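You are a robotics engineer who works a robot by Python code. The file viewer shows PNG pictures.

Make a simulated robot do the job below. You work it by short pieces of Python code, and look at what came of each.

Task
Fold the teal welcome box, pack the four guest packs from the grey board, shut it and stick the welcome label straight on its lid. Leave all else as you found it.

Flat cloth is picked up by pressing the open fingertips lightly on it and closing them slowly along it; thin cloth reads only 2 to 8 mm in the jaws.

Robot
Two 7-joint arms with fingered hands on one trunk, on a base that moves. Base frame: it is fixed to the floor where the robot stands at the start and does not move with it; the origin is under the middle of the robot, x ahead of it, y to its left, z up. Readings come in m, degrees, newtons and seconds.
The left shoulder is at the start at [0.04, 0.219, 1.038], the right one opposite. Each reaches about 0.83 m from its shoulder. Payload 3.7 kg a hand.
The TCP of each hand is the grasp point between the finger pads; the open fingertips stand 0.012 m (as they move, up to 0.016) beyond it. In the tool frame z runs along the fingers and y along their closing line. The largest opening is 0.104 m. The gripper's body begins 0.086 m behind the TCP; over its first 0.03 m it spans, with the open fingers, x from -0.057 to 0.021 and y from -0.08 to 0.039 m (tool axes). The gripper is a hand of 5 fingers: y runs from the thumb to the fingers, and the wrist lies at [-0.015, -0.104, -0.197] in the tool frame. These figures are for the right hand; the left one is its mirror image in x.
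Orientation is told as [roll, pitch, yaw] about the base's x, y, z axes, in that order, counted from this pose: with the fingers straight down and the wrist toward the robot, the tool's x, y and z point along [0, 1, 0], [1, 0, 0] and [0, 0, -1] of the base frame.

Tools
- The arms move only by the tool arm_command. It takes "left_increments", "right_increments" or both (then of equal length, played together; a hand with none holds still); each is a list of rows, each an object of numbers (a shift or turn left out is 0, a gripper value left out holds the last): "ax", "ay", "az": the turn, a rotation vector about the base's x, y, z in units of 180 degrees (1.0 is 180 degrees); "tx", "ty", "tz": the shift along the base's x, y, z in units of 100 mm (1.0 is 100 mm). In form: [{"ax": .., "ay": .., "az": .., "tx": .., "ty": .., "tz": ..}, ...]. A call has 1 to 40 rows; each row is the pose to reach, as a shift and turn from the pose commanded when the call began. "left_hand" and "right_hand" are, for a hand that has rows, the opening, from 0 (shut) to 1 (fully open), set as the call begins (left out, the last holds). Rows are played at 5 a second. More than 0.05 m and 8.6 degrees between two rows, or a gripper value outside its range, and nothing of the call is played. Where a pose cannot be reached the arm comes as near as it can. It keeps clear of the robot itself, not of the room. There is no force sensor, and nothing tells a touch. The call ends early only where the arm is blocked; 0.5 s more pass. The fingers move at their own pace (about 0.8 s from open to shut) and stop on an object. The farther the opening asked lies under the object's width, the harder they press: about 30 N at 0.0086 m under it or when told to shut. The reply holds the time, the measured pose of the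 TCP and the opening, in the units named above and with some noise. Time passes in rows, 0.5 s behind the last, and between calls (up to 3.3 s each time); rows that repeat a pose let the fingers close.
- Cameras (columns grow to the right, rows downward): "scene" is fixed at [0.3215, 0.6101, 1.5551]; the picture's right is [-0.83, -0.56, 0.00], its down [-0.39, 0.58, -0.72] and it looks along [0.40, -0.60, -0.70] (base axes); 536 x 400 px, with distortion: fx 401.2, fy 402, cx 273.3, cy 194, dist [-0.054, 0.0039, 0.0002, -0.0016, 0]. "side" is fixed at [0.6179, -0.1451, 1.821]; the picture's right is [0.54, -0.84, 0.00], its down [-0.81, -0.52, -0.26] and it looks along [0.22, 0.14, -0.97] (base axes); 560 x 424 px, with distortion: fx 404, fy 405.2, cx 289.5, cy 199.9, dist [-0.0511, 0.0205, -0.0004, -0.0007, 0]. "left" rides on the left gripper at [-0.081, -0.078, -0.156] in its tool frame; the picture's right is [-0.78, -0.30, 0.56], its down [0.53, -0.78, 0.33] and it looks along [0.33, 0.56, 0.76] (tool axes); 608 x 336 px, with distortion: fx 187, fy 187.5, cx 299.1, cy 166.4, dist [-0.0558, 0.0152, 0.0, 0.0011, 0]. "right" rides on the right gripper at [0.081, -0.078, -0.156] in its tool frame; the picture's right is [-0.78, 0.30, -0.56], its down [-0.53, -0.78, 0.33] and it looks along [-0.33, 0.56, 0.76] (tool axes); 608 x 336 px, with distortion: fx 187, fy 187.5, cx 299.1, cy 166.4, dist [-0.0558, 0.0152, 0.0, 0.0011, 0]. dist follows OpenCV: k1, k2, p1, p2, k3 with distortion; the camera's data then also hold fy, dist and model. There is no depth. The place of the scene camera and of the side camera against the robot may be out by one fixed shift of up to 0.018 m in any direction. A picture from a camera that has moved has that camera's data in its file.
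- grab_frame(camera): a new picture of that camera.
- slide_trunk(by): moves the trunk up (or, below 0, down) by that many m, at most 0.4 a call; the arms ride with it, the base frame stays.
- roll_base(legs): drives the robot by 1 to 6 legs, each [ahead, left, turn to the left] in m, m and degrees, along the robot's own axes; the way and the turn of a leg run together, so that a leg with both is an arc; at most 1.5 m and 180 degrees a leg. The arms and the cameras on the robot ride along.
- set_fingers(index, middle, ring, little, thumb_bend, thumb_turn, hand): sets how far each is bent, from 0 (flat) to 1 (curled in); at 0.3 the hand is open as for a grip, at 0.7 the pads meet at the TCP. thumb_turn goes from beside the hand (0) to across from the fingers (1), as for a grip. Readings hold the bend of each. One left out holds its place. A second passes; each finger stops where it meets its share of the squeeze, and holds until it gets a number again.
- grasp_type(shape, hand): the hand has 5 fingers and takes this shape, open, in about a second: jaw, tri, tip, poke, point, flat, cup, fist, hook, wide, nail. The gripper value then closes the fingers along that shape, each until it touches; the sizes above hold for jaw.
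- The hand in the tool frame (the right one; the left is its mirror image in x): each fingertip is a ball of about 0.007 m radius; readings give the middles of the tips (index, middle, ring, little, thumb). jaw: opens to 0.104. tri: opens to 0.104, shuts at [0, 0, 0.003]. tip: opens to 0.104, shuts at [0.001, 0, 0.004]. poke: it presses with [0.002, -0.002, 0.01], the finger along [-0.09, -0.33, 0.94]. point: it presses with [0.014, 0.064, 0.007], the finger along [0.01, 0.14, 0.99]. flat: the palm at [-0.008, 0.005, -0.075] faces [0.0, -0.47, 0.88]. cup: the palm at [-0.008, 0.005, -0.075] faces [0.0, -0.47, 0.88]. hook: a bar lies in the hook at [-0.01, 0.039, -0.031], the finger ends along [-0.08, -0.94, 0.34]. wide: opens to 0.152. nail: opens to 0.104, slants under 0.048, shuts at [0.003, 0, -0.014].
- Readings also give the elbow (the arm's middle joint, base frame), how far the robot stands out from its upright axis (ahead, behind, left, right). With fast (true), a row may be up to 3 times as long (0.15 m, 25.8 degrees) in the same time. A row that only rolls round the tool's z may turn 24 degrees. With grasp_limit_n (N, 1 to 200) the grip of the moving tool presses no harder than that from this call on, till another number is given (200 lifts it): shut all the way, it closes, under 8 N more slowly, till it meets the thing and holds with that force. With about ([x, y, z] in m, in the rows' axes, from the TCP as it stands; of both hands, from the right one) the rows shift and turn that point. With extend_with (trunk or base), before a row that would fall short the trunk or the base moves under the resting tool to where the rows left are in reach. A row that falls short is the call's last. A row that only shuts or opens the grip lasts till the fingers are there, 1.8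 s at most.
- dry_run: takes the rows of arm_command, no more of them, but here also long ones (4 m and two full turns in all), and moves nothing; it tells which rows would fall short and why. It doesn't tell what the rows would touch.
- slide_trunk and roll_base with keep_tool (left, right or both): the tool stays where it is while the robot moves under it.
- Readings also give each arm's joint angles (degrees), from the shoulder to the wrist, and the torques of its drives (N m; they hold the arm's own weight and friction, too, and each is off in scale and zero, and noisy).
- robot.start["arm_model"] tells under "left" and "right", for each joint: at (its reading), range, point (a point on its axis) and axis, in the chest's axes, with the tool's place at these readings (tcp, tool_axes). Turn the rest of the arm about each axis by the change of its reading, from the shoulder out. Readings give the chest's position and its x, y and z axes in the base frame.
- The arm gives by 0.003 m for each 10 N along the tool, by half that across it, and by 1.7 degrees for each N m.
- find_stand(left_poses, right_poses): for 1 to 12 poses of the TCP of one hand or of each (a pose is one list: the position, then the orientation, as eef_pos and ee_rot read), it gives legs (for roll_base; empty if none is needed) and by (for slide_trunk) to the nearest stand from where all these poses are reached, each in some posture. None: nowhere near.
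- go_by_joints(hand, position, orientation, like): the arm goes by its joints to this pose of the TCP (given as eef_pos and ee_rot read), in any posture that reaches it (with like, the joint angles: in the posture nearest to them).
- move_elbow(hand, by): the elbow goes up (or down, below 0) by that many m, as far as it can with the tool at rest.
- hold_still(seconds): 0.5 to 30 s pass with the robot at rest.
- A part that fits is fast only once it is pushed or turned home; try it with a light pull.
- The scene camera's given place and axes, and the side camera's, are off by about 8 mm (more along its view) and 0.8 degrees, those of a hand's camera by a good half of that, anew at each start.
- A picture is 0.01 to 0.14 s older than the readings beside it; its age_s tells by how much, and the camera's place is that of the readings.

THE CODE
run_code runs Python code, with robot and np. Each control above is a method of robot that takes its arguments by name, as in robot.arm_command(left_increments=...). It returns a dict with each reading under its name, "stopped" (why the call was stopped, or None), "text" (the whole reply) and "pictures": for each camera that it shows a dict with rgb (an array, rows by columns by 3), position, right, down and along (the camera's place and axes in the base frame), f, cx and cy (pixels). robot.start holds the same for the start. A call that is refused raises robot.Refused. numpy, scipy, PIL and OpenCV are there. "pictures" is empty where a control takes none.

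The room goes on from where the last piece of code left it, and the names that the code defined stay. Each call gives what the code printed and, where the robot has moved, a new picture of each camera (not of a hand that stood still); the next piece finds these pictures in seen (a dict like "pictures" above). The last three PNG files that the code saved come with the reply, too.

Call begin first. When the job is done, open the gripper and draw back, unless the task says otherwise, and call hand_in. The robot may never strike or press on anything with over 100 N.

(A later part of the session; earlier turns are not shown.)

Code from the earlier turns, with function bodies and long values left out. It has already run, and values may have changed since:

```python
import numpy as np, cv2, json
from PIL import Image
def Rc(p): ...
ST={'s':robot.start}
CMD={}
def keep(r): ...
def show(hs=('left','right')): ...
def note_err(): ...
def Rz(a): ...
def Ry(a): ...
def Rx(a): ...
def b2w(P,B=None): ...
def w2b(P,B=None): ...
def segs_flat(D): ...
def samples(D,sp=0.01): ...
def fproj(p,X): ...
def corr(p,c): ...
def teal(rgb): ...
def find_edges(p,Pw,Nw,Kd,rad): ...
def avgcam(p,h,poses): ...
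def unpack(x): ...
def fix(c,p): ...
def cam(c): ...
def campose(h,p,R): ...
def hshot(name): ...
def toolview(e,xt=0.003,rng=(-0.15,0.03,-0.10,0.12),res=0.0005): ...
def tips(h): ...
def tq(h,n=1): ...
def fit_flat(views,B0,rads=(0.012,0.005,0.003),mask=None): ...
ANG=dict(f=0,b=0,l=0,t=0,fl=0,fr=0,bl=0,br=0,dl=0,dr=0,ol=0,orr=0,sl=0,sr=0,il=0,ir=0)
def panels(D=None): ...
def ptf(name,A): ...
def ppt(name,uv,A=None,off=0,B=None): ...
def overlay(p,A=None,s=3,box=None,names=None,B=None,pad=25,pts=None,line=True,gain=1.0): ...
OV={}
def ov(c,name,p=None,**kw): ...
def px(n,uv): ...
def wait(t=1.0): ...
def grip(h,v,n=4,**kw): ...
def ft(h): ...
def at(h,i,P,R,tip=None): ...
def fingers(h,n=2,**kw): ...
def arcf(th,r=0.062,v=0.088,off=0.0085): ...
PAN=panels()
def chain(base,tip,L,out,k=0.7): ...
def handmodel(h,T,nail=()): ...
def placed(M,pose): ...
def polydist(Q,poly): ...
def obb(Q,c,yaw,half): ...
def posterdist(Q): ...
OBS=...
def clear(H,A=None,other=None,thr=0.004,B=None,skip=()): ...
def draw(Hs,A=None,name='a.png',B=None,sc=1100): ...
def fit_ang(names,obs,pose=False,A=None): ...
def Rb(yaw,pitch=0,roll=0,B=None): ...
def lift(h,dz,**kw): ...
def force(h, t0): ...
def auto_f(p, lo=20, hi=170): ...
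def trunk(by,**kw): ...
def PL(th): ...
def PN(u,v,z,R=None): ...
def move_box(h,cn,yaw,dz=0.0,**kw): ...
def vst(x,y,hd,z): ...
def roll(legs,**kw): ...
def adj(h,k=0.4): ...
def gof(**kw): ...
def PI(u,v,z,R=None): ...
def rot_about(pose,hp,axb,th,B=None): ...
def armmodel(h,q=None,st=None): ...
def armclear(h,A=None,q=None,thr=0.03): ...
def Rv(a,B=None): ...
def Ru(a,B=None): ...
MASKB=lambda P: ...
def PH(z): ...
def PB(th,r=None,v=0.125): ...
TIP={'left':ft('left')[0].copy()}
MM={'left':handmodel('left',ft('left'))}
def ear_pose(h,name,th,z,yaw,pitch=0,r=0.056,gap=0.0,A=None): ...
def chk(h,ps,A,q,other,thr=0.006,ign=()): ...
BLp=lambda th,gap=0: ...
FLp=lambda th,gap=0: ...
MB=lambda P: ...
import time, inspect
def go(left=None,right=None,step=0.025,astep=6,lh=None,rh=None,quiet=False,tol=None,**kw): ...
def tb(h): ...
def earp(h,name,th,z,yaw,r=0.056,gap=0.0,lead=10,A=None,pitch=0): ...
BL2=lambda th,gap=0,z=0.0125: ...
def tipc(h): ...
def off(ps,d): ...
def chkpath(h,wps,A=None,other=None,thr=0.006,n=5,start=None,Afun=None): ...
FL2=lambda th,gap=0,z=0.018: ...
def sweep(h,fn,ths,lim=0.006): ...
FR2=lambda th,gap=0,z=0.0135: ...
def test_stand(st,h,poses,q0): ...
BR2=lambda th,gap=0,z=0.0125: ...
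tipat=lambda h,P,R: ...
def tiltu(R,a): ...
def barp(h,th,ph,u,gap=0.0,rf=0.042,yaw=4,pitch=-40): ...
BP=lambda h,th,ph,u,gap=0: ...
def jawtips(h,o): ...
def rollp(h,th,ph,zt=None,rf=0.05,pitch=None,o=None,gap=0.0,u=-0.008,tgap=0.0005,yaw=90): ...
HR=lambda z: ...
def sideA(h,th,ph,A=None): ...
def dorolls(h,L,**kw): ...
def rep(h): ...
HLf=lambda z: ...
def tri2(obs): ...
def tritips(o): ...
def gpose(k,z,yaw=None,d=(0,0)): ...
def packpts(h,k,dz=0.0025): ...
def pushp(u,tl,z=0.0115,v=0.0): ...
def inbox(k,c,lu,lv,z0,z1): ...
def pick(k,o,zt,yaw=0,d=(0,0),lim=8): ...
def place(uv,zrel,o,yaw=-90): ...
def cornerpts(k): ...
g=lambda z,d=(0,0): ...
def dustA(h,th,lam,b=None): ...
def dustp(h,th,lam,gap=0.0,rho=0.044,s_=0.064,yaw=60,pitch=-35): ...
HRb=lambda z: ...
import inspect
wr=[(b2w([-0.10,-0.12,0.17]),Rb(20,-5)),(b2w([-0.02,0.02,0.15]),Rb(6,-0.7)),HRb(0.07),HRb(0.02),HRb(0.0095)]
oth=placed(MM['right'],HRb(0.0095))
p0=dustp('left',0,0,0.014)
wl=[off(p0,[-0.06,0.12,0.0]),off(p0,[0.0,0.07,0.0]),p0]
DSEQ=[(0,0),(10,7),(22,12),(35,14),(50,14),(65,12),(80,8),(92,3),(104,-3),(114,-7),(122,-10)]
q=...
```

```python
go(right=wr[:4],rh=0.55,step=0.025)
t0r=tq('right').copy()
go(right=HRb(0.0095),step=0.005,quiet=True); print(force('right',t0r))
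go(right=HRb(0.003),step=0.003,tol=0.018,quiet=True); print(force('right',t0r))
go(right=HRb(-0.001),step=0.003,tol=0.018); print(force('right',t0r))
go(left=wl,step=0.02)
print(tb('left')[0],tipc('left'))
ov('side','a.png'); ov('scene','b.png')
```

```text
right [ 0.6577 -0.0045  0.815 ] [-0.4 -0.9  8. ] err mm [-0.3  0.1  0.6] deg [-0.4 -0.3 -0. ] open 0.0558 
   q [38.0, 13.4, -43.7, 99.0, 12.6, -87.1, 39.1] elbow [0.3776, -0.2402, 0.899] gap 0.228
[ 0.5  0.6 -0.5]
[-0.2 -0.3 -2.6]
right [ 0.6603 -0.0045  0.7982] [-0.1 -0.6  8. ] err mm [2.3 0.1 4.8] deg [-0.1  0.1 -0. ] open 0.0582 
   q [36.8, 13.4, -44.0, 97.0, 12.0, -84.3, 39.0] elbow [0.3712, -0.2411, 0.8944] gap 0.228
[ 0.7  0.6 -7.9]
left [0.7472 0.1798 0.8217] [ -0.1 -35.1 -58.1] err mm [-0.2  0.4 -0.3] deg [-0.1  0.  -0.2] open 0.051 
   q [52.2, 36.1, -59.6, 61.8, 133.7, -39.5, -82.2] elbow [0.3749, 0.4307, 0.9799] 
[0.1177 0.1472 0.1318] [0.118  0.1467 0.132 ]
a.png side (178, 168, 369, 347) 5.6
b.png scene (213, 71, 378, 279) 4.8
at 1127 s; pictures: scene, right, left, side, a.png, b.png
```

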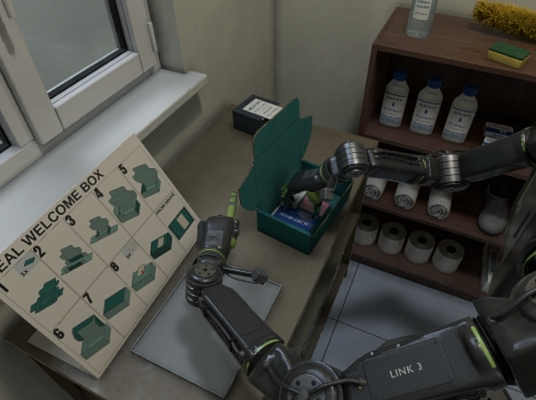

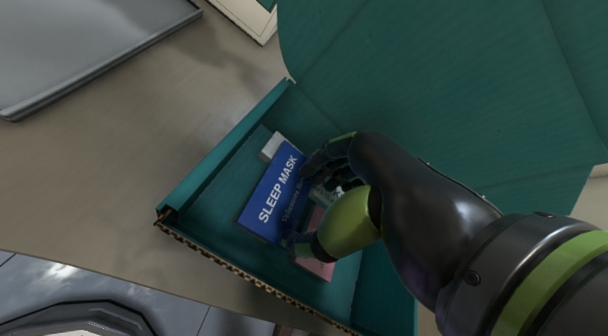

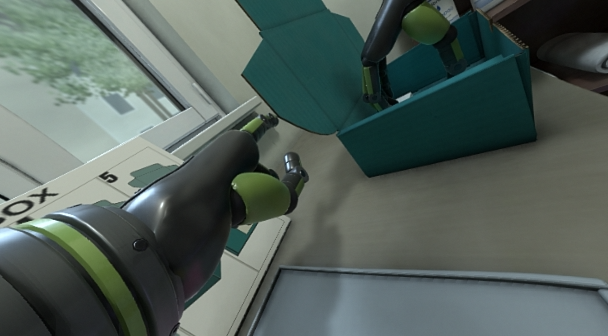

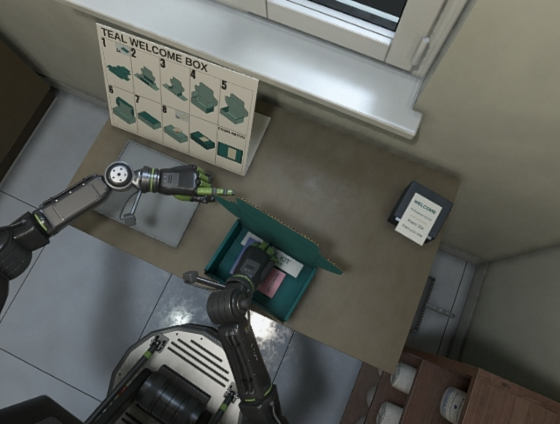

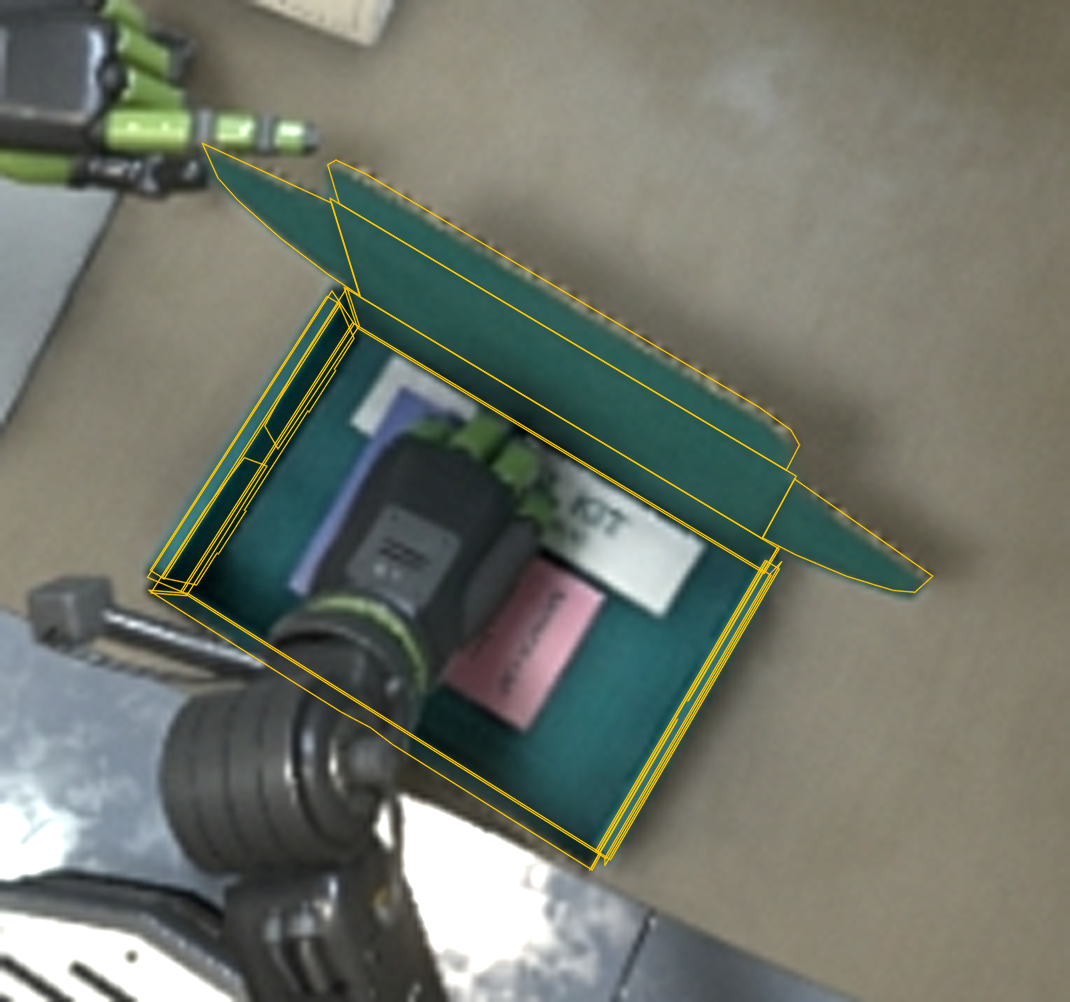

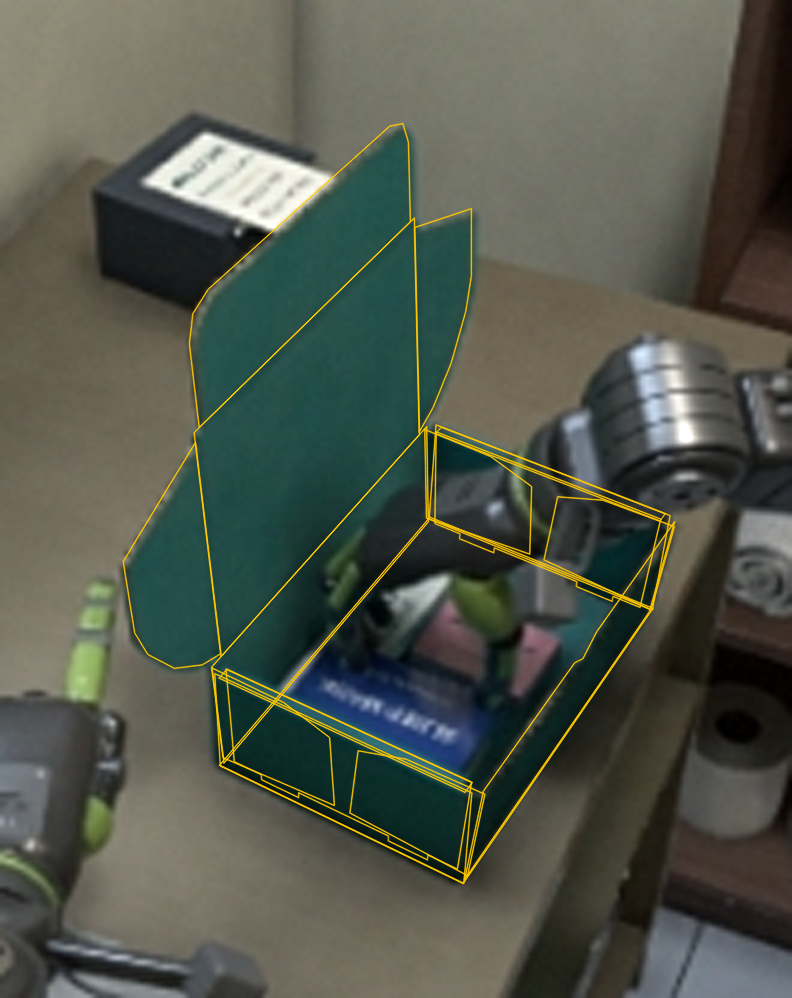

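```python
go(right=HRb(-0.004),step=0.003,tol=0.018,quiet=True); print(force('right',t0r), tb('right').round(3))
for th,lam in DSEQ[:5]:
    go(left=dustp('left',th,lam),step=0.006,quiet=True); e=tb('left')[0]-tipc('left'); print(th,lam,(e*1000).round(1))
A=dustA('left',50,14)
ov('side','a.png',A=A); ov('scene','b.png',A=A)
```

```text
[  3.2   0.8 -13. ] [[ 0.037  0.036  0.03 ]
 [ 0.038  0.02   0.03 ]
 [ 0.041  0.003  0.033]
 [ 0.046 -0.01   0.046]
 [-0.035  0.025  0.031]]
0 0 [-0.2  0.1  0.8]
10 7 [-0.3  1.8  5.2]
22 12 [-1.4  3.1  7.1]
35 14 [-1.3 -0.5 11.3]
50 14 [ 5.6  6.5 -2.6]
a.png side (178, 193, 361, 347) 6.5
b.png scene (232, 78, 378, 279) 5.0
at 1134 s; pictures: scene, left, side, a.png, b.png
```

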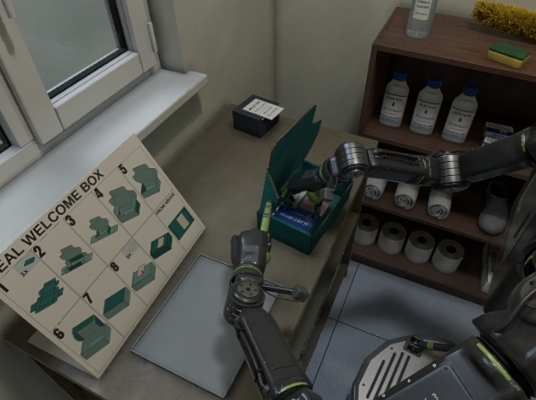

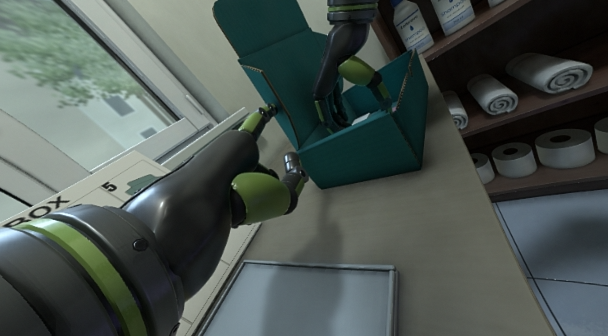

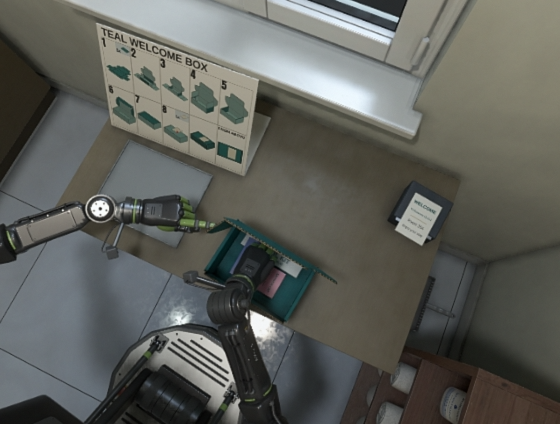

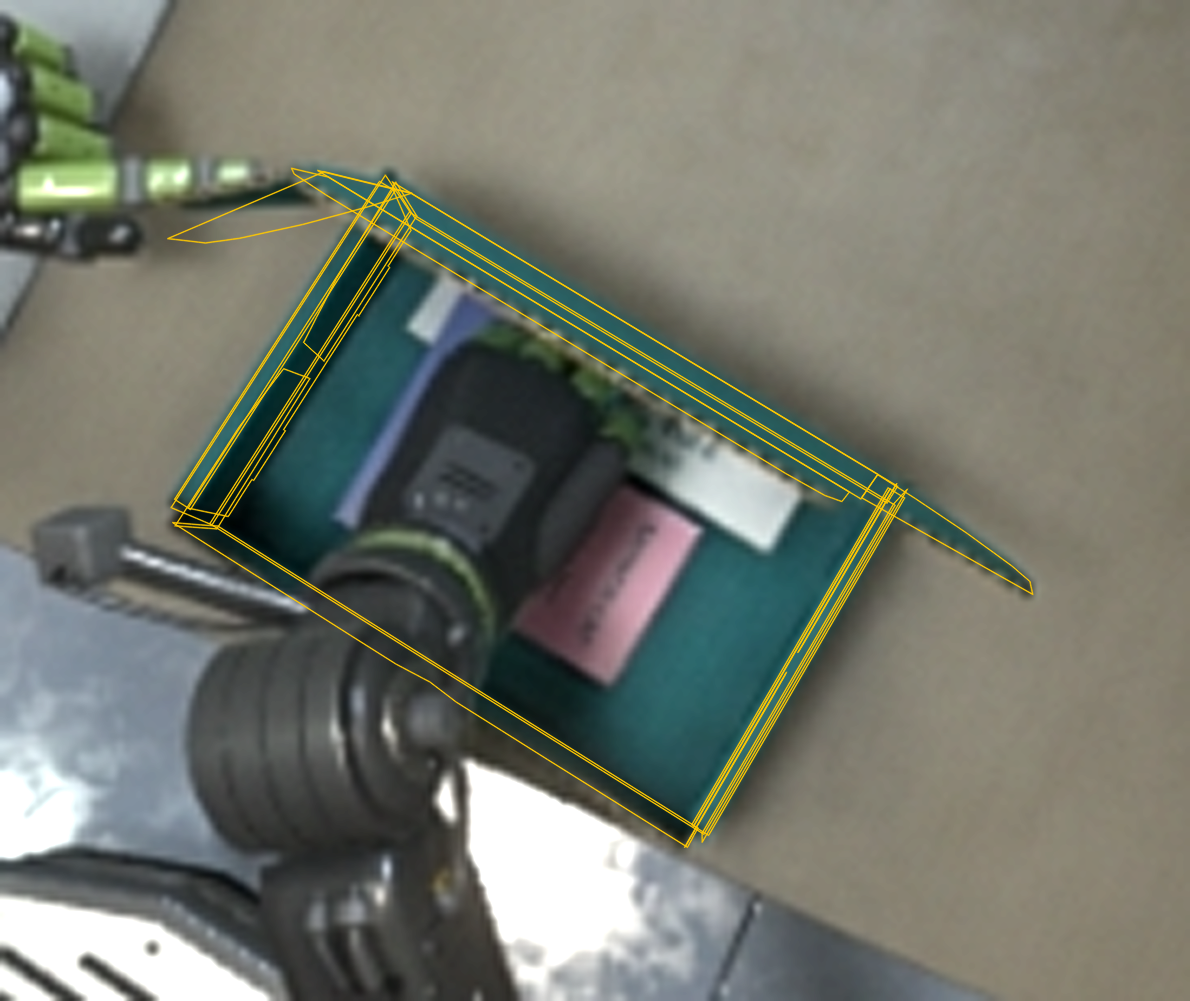

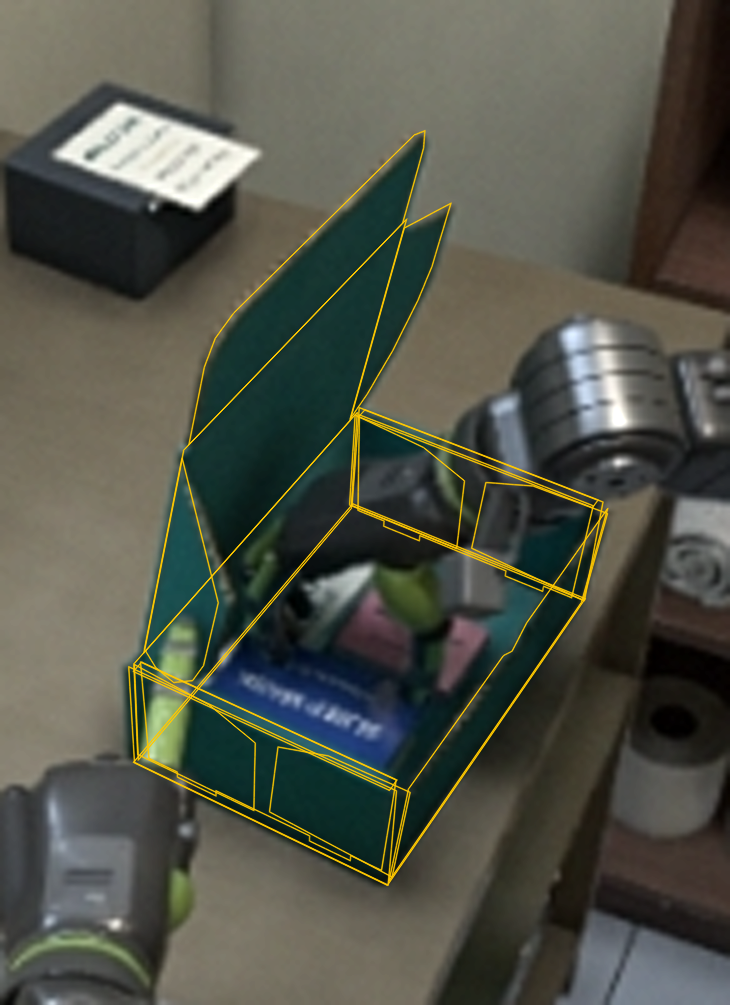

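```python
pa=cam('side'); pb=cam('left'); pc=cam('scene')
def crop(p,box,name,s=None,gain=1.6):
    im=p['rgb'][box[1]:box[3],box[0]:box[2]]; s=s or 900/max(im.shape[:2])
    im=cv2.resize(im,None,fx=s,fy=s,interpolation=cv2.INTER_CUBIC); im=(255*(im/255.)**(1/gain)).astype(np.uint8)
    Image.fromarray(im).save(name); OV[name[0]]=(p,box,s); print(name,box,s)
crop(pa,(170,195,270,270),'a.png'); crop(pb,(200,0,440,200),'b.png'); crop(pc,(235,140,315,250),'c.png')
print(tb('left').round(4))
```

```text
a.png (170, 195, 270, 270) 9.0
b.png (200, 0, 440, 200) 3.75
c.png (235, 140, 315, 250) 8.181818181818182
[[0.0398 0.144  0.1263]
 [0.0008 0.2399 0.0994]
 [0.0109 0.2524 0.1018]
 [0.02   0.2605 0.1047]
 [0.0008 0.1844 0.095 ]]
at 1136 s; pictures: a.png, b.png, c.png
```

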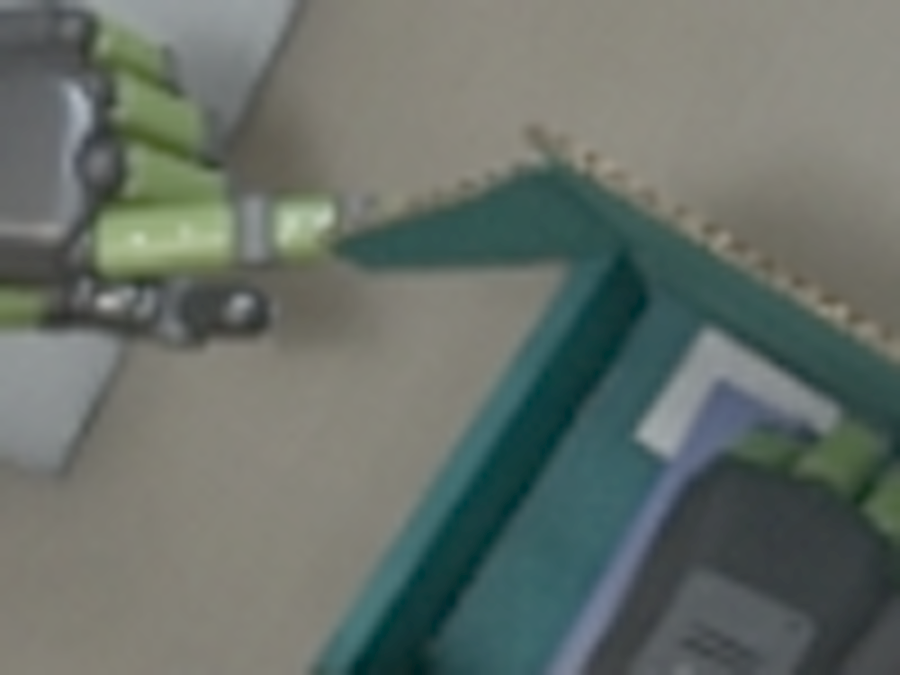

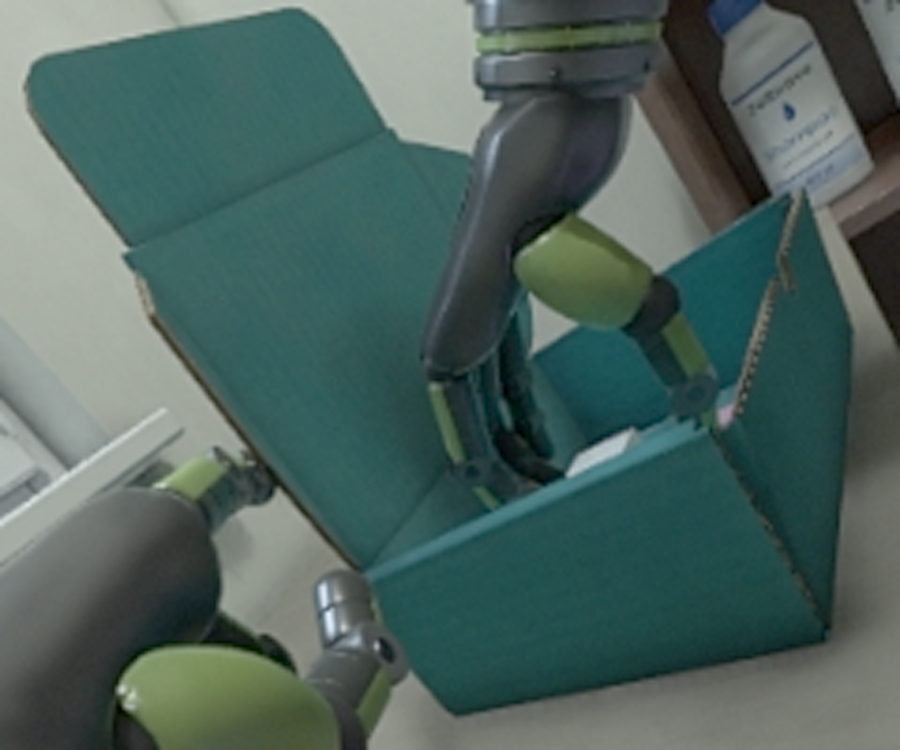

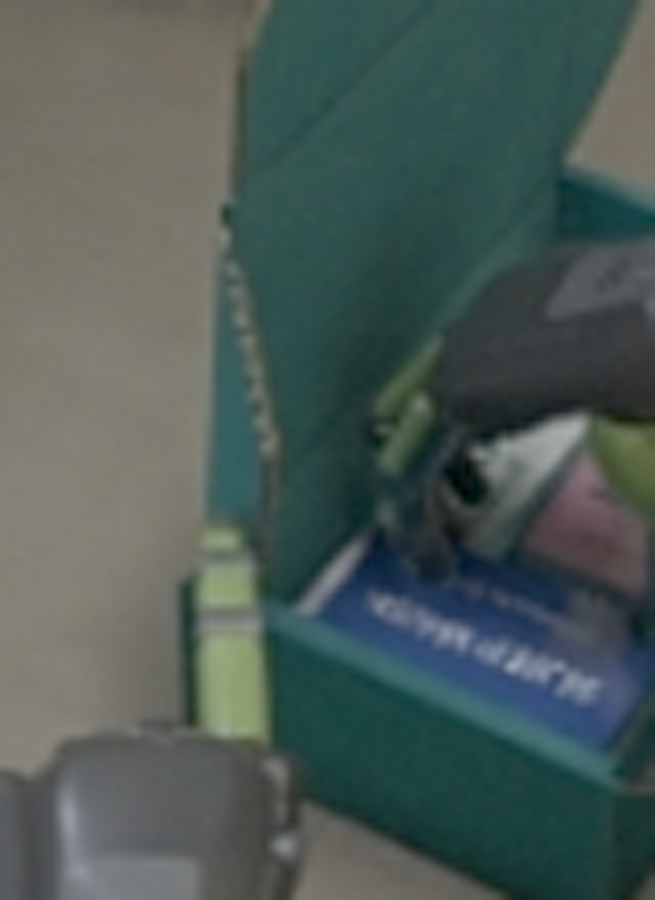

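```python
A=dict(ANG,b=88)
obs=[(px('b',(128,255)),'l',(0.2878,0.1027)),(px('b',(392,130)),'l',(0.2878,-0.1027)),(px('c',(228,205)),'l',(0.2878,0.1027))]
A,_=fit_ang(['l'],obs,A=A)
obs=[(px('a',(330,245)),'dl',(0.259,0.1659)),(px('c',(272,455)),'dl',(0.259,0.1659)),(px('b',(152,315)),'dl',(0.259,0.1659))]
A,_=fit_ang(['dl'],obs,A=A)
ov('side','a.png',A=A); ov('scene','b.png',A=A); ov('left','c.png',A=A)
print(tb('left')[0].round(4),tipc('left').round(4), ST['s']['left_fingers'] if 'left_fingers' in ST['s'] else [k for k in ST['s']])
```

```text
{'l': 6.8}  res [-1.8 -1.8 -1.2 -1.1 -0.3 -0.2]
{'dl': 44.1}  res [-1.1 -0.8 -0.7 -0.6 -0.7 -2.1]
a.png side (178, 185, 364, 347) 6.2
b.png scene (232, 75, 378, 279) 4.9
c.png left (179, 0, 451, 212) 4.4
[0.0398 0.144  0.1263] [0.0342 0.1374 0.1289] ['stopped', 'text', 'time', 'left_eef_pos', 'left_ee_rot', 'left_opening', 'left_shape', 'left_bend', 'left_fingertips', 'left_joint angles', 'left_joint torques', 'left_elbow', 'right_eef_pos', 'right_ee_rot', 'right_opening', 'right_shape', 'right_bend', 'right_fingertips', 'right_joint angles', 'right_joint torques', 'right_elbow', "left joints allow a turn about the tool's z of", 'trunk travel left (down, up)', 'robot x, y, heading', 'stands out', 'chest position', 'chest axes', 'pictures']
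at 1136 s; pictures: a.png, b.png, c.png
```

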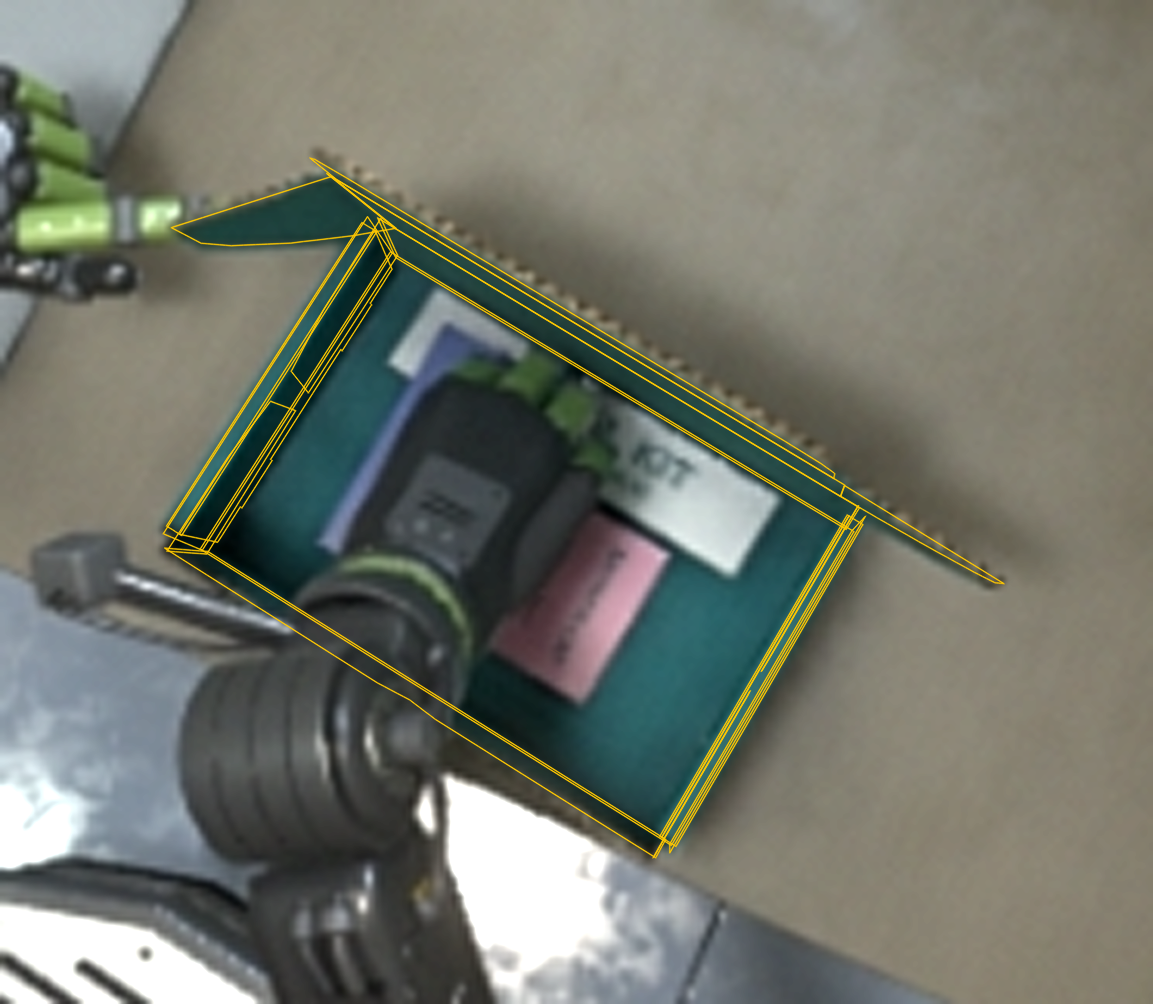

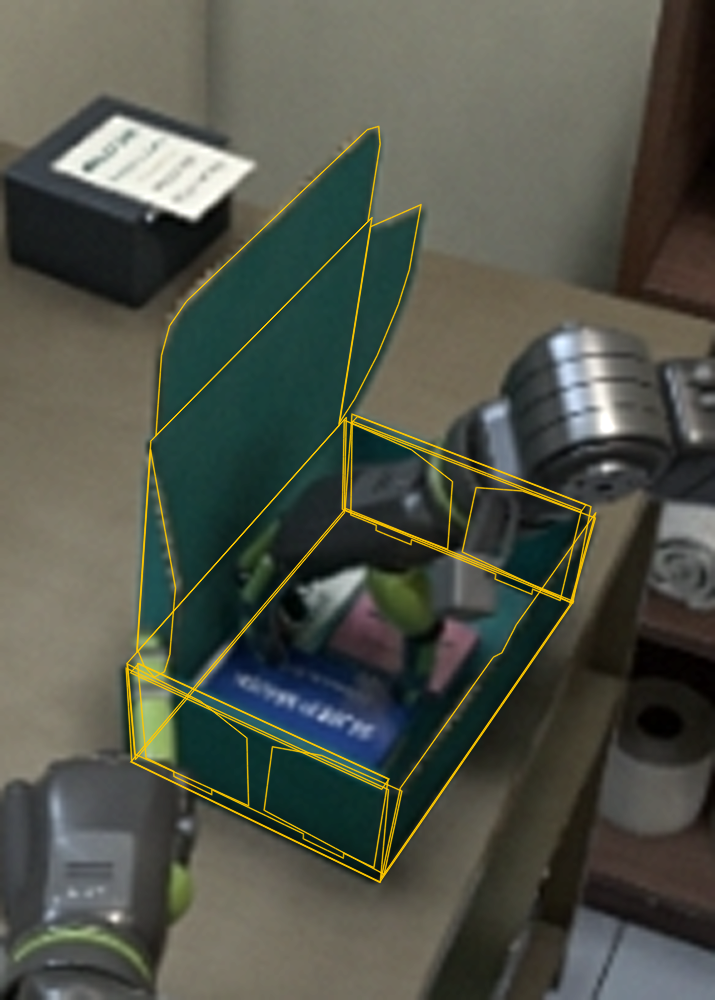

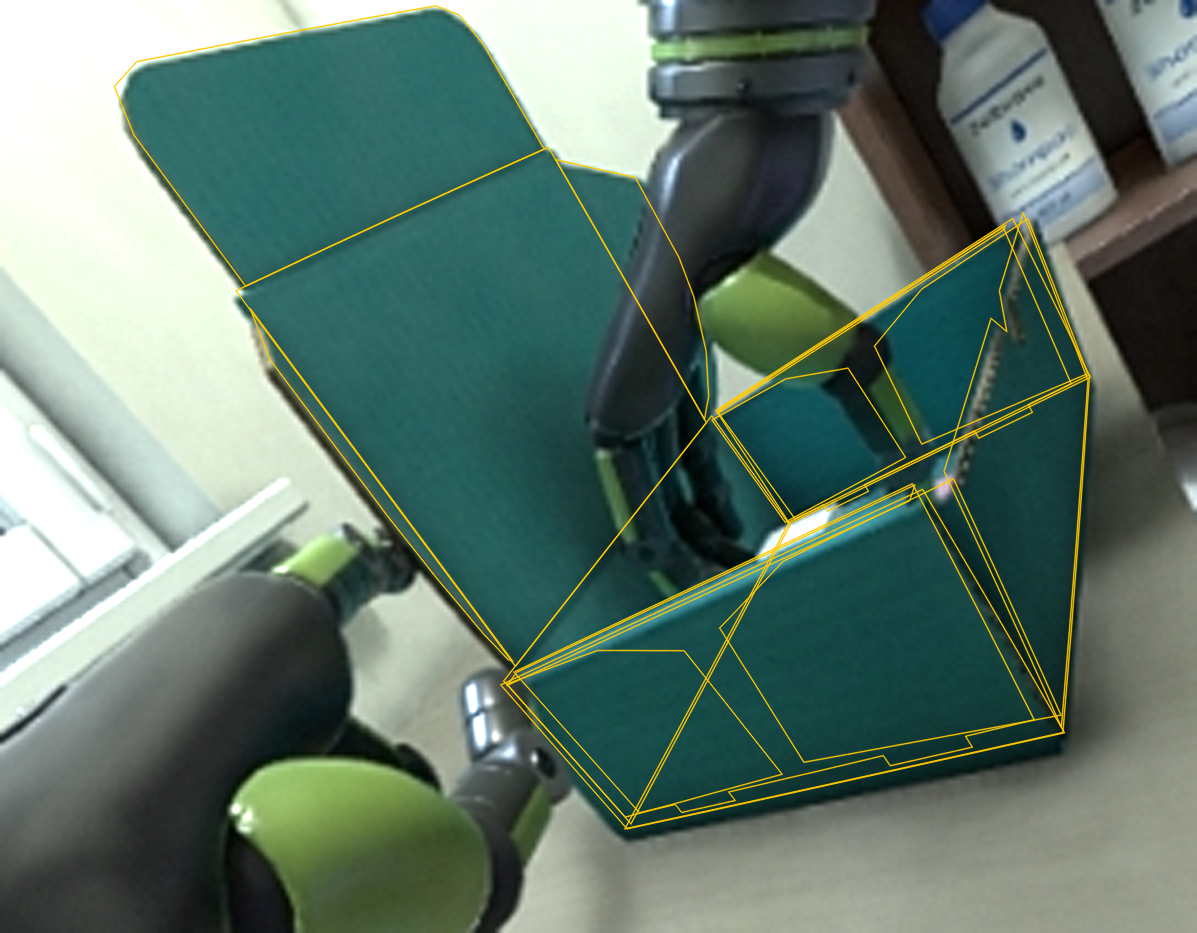

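```python
wait(0.5)
print(tb('left').round(4),tipc('left').round(4),ST['s']['left_bend'],ft('left')[0],TIP['left'])
show(['left'])
def inpan(nm,P,A):
    R,t=ptf(nm,A); return (np.array(P)-t)@R
print(inpan('dl',tb('left')[0],A))
pa=cam('side'); pb=cam('left'); 
crop(pa,(170,195,270,270),'a.png'); crop(pb,(200,0,440,200),'b.png')
```

```text
[[0.029  0.1376 0.132 ]
 [0.0013 0.2398 0.099 ]
 [0.0114 0.2523 0.1015]
 [0.0205 0.2604 0.1043]
 [0.0012 0.1842 0.0945]] [0.0342 0.1374 0.1289] [0.0, 1.0, 1.0, 1.0, 0.99, 0.87] [-0.0174  0.0957 -0.0254] [-0.0118  0.0958 -0.0237]
left [0.6635 0.169  0.8206] [ -0.4 -35.  -57.6] err mm [-0.5  1.8  1.7] deg [-0.2  0.3  0.2] open 0.0509 
   q [44.7, 48.7, -62.8, 87.0, 131.9, -25.9, -75.9] elbow [0.3197, 0.4831, 0.9831] 
[0.2097 0.1566 0.0047]
a.png (170, 195, 270, 270) 9.0
b.png (200, 0, 440, 200) 3.75
at 1136 s; pictures: scene, side, a.png, b.png
```

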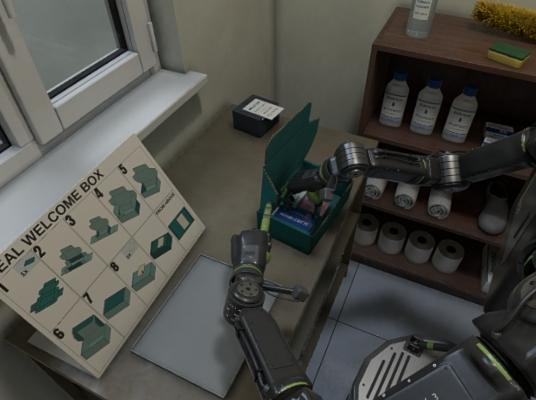

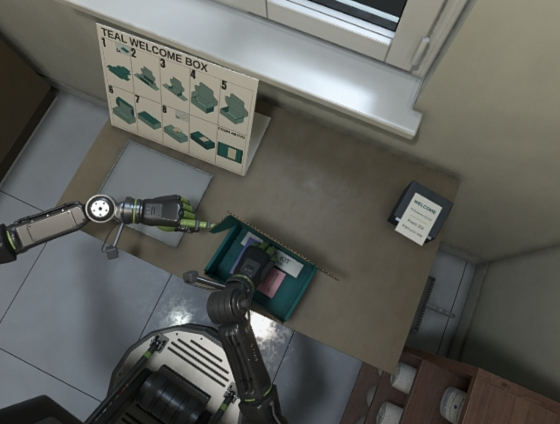

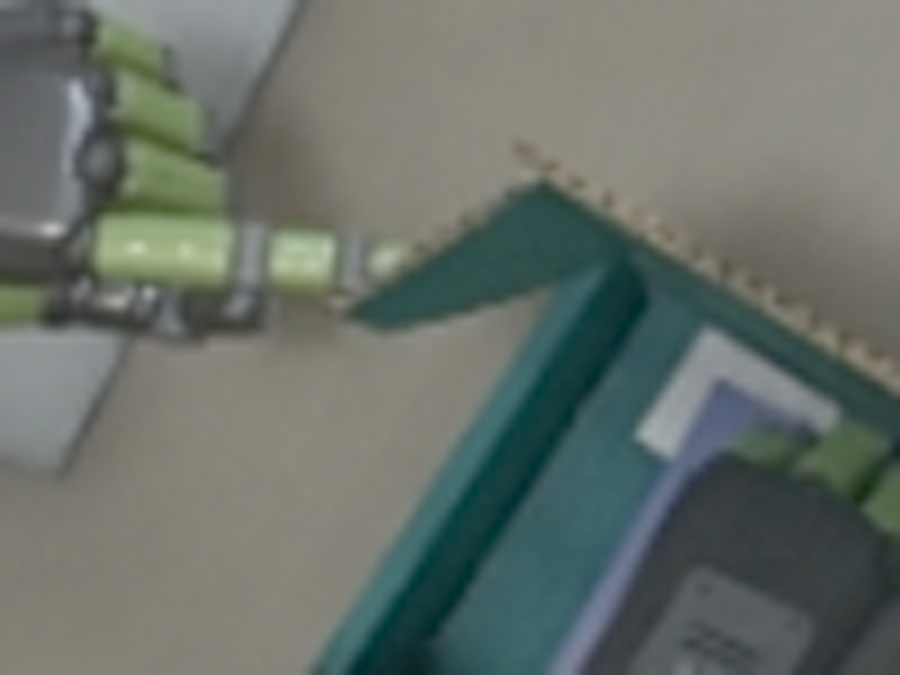

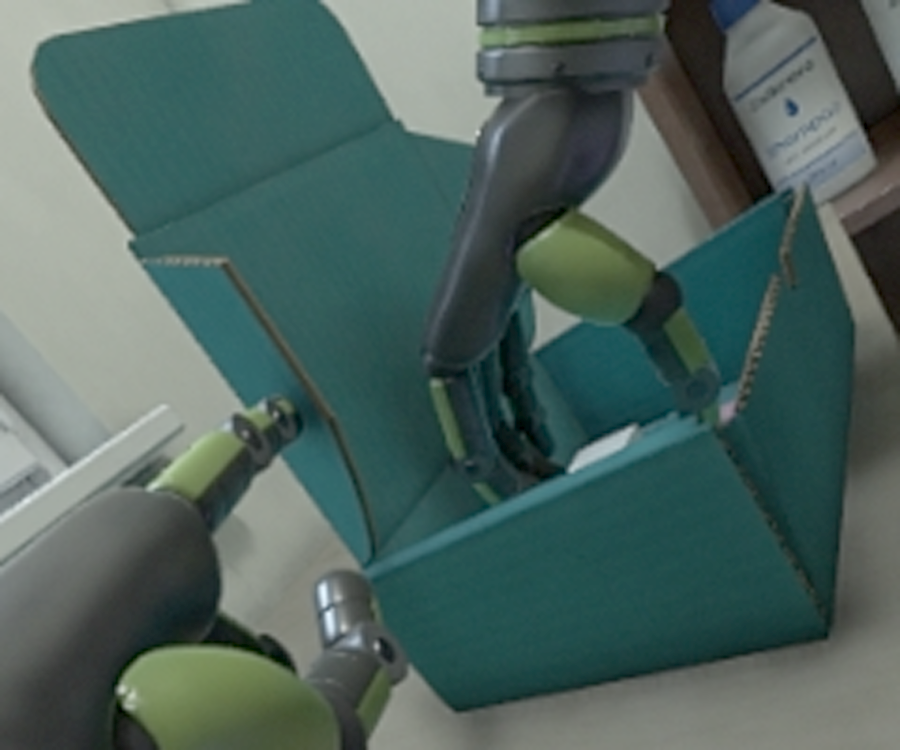

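```python
A=dict(A,b=88)
A,_=fit_ang(['l'],[(px('b',(133,243)),'l',(0.2878,0.1027)),(px('b',(398,121)),'l',(0.2878,-0.1027))],A=A)
A,_=fit_ang(['dl'],[(px('a',(345,312)),'dl',(0.259,0.1659)),(px('b',(225,262)),'dl',(0.259,0.1659))],A=A)
print(inpan('dl',tb('left')[0],A))
for th,lam in [(65,11),(78,8),(90,4)]:
    go(left=dustp('left',th,lam,rho=0.043),step=0.005,quiet=True); e=tb('left')[0]-tipc('left'); print(th,lam,(e*1000).round(1),ST['s']['left_bend'][0])
wait(0.5);  e=tb('left')[0]-tipc('left'); print((e*1000).round(1))
A=dustA('left',90,4)
ov('side','a.png',A=A); ov('left','b.png',A=A)
```

```text
{'l': 8.7}  res [-1.6 -1.5 -1.  -1. ]
{'dl': 62.5}  res [-0.3  1.8 -1.4 -0.8]
[ 0.211   0.1536 -0.0137]
65 11 [  2.3   1.9 -10.4] 0.08
78 8 [10.1  7.7 -1.9] 0.03
90 4 [-0.4  1.4  8.6] 0.0
[ 1.7  3.5 11.1]
a.png side (178, 177, 366, 347) 5.9
b.png left (161, 0, 451, 227) 4.1
at 1141 s; pictures: scene, left, side, a.png, b.png
```

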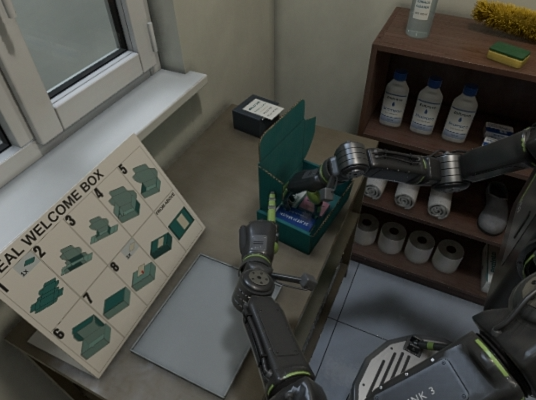

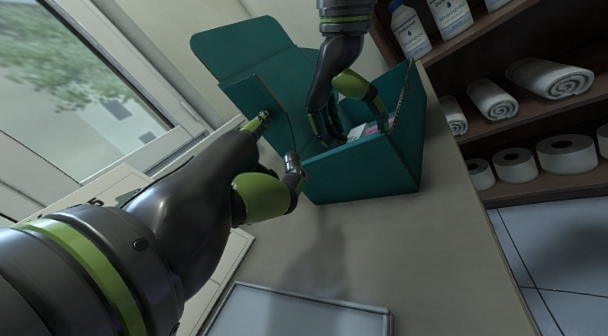

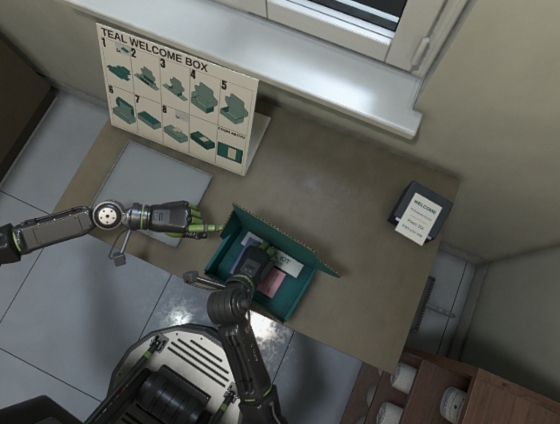

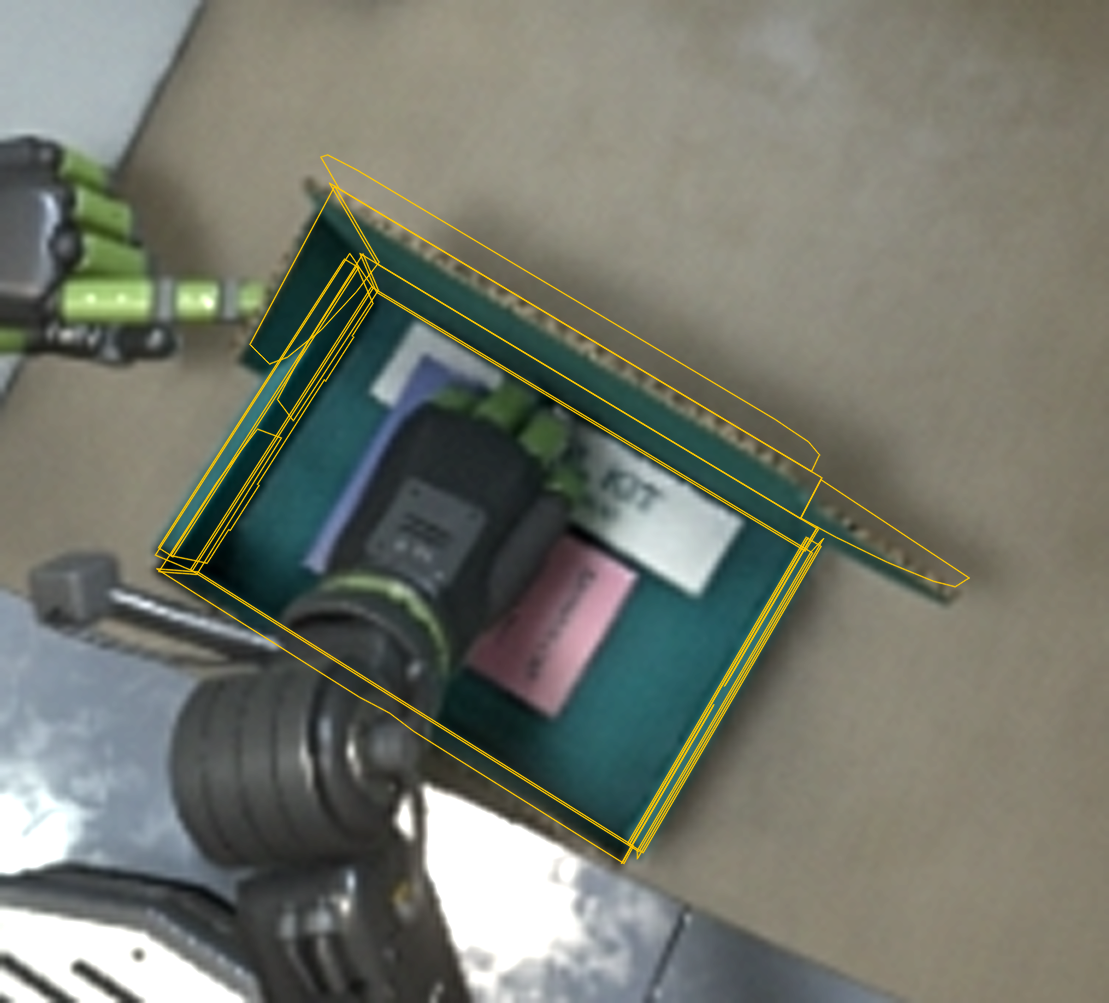

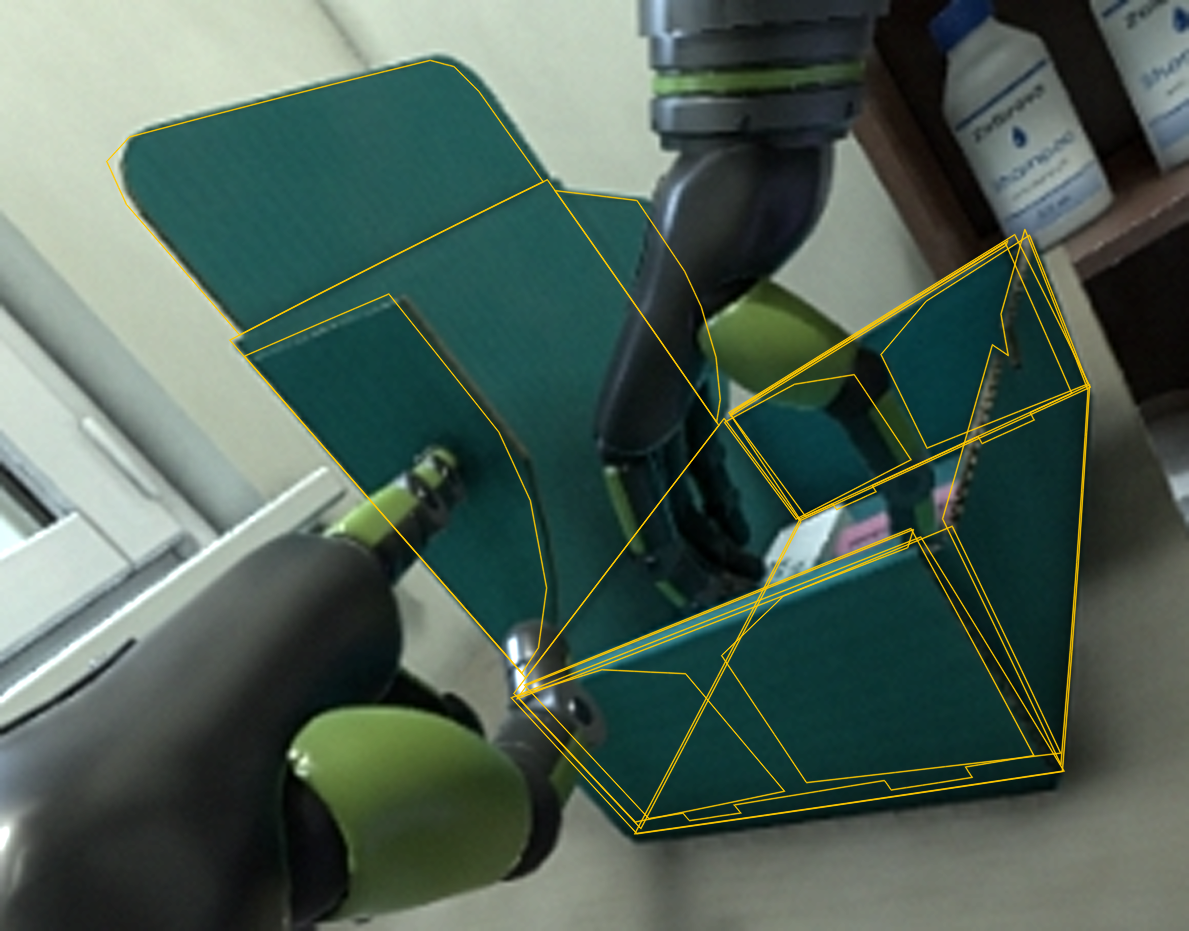

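```python
for th,lam in [(102,0),(112,-4),(120,-7),(127,-9)]:
    go(left=dustp('left',th,lam,rho=0.044),step=0.005,quiet=True); e=tb('left')[0]-tipc('left'); print(th,lam,(e*1000).round(1),ST['s']['left_bend'][0])
wait(0.5);  e=tb('left')[0]-tipc('left'); print((e*1000).round(1))
A=dustA('left',125,-7)
ov('side','a.png',A=A); ov('left','b.png',A=A)
```

```text
102 0 [3.5 4.9 9.7] 0.0
112 -4 [ 0.2  1.1 14.5] 0.0
120 -7 [-10.8  -1.4   1.7] 0.01
127 -9 [-3.   0.9  2. ] 0.0
[-1.1  2.6 10.6]
a.png side (178, 160, 372, 347) 5.3
b.png left (146, 7, 473, 245) 3.7
at 1146 s; pictures: scene, left, side, a.png, b.png
```

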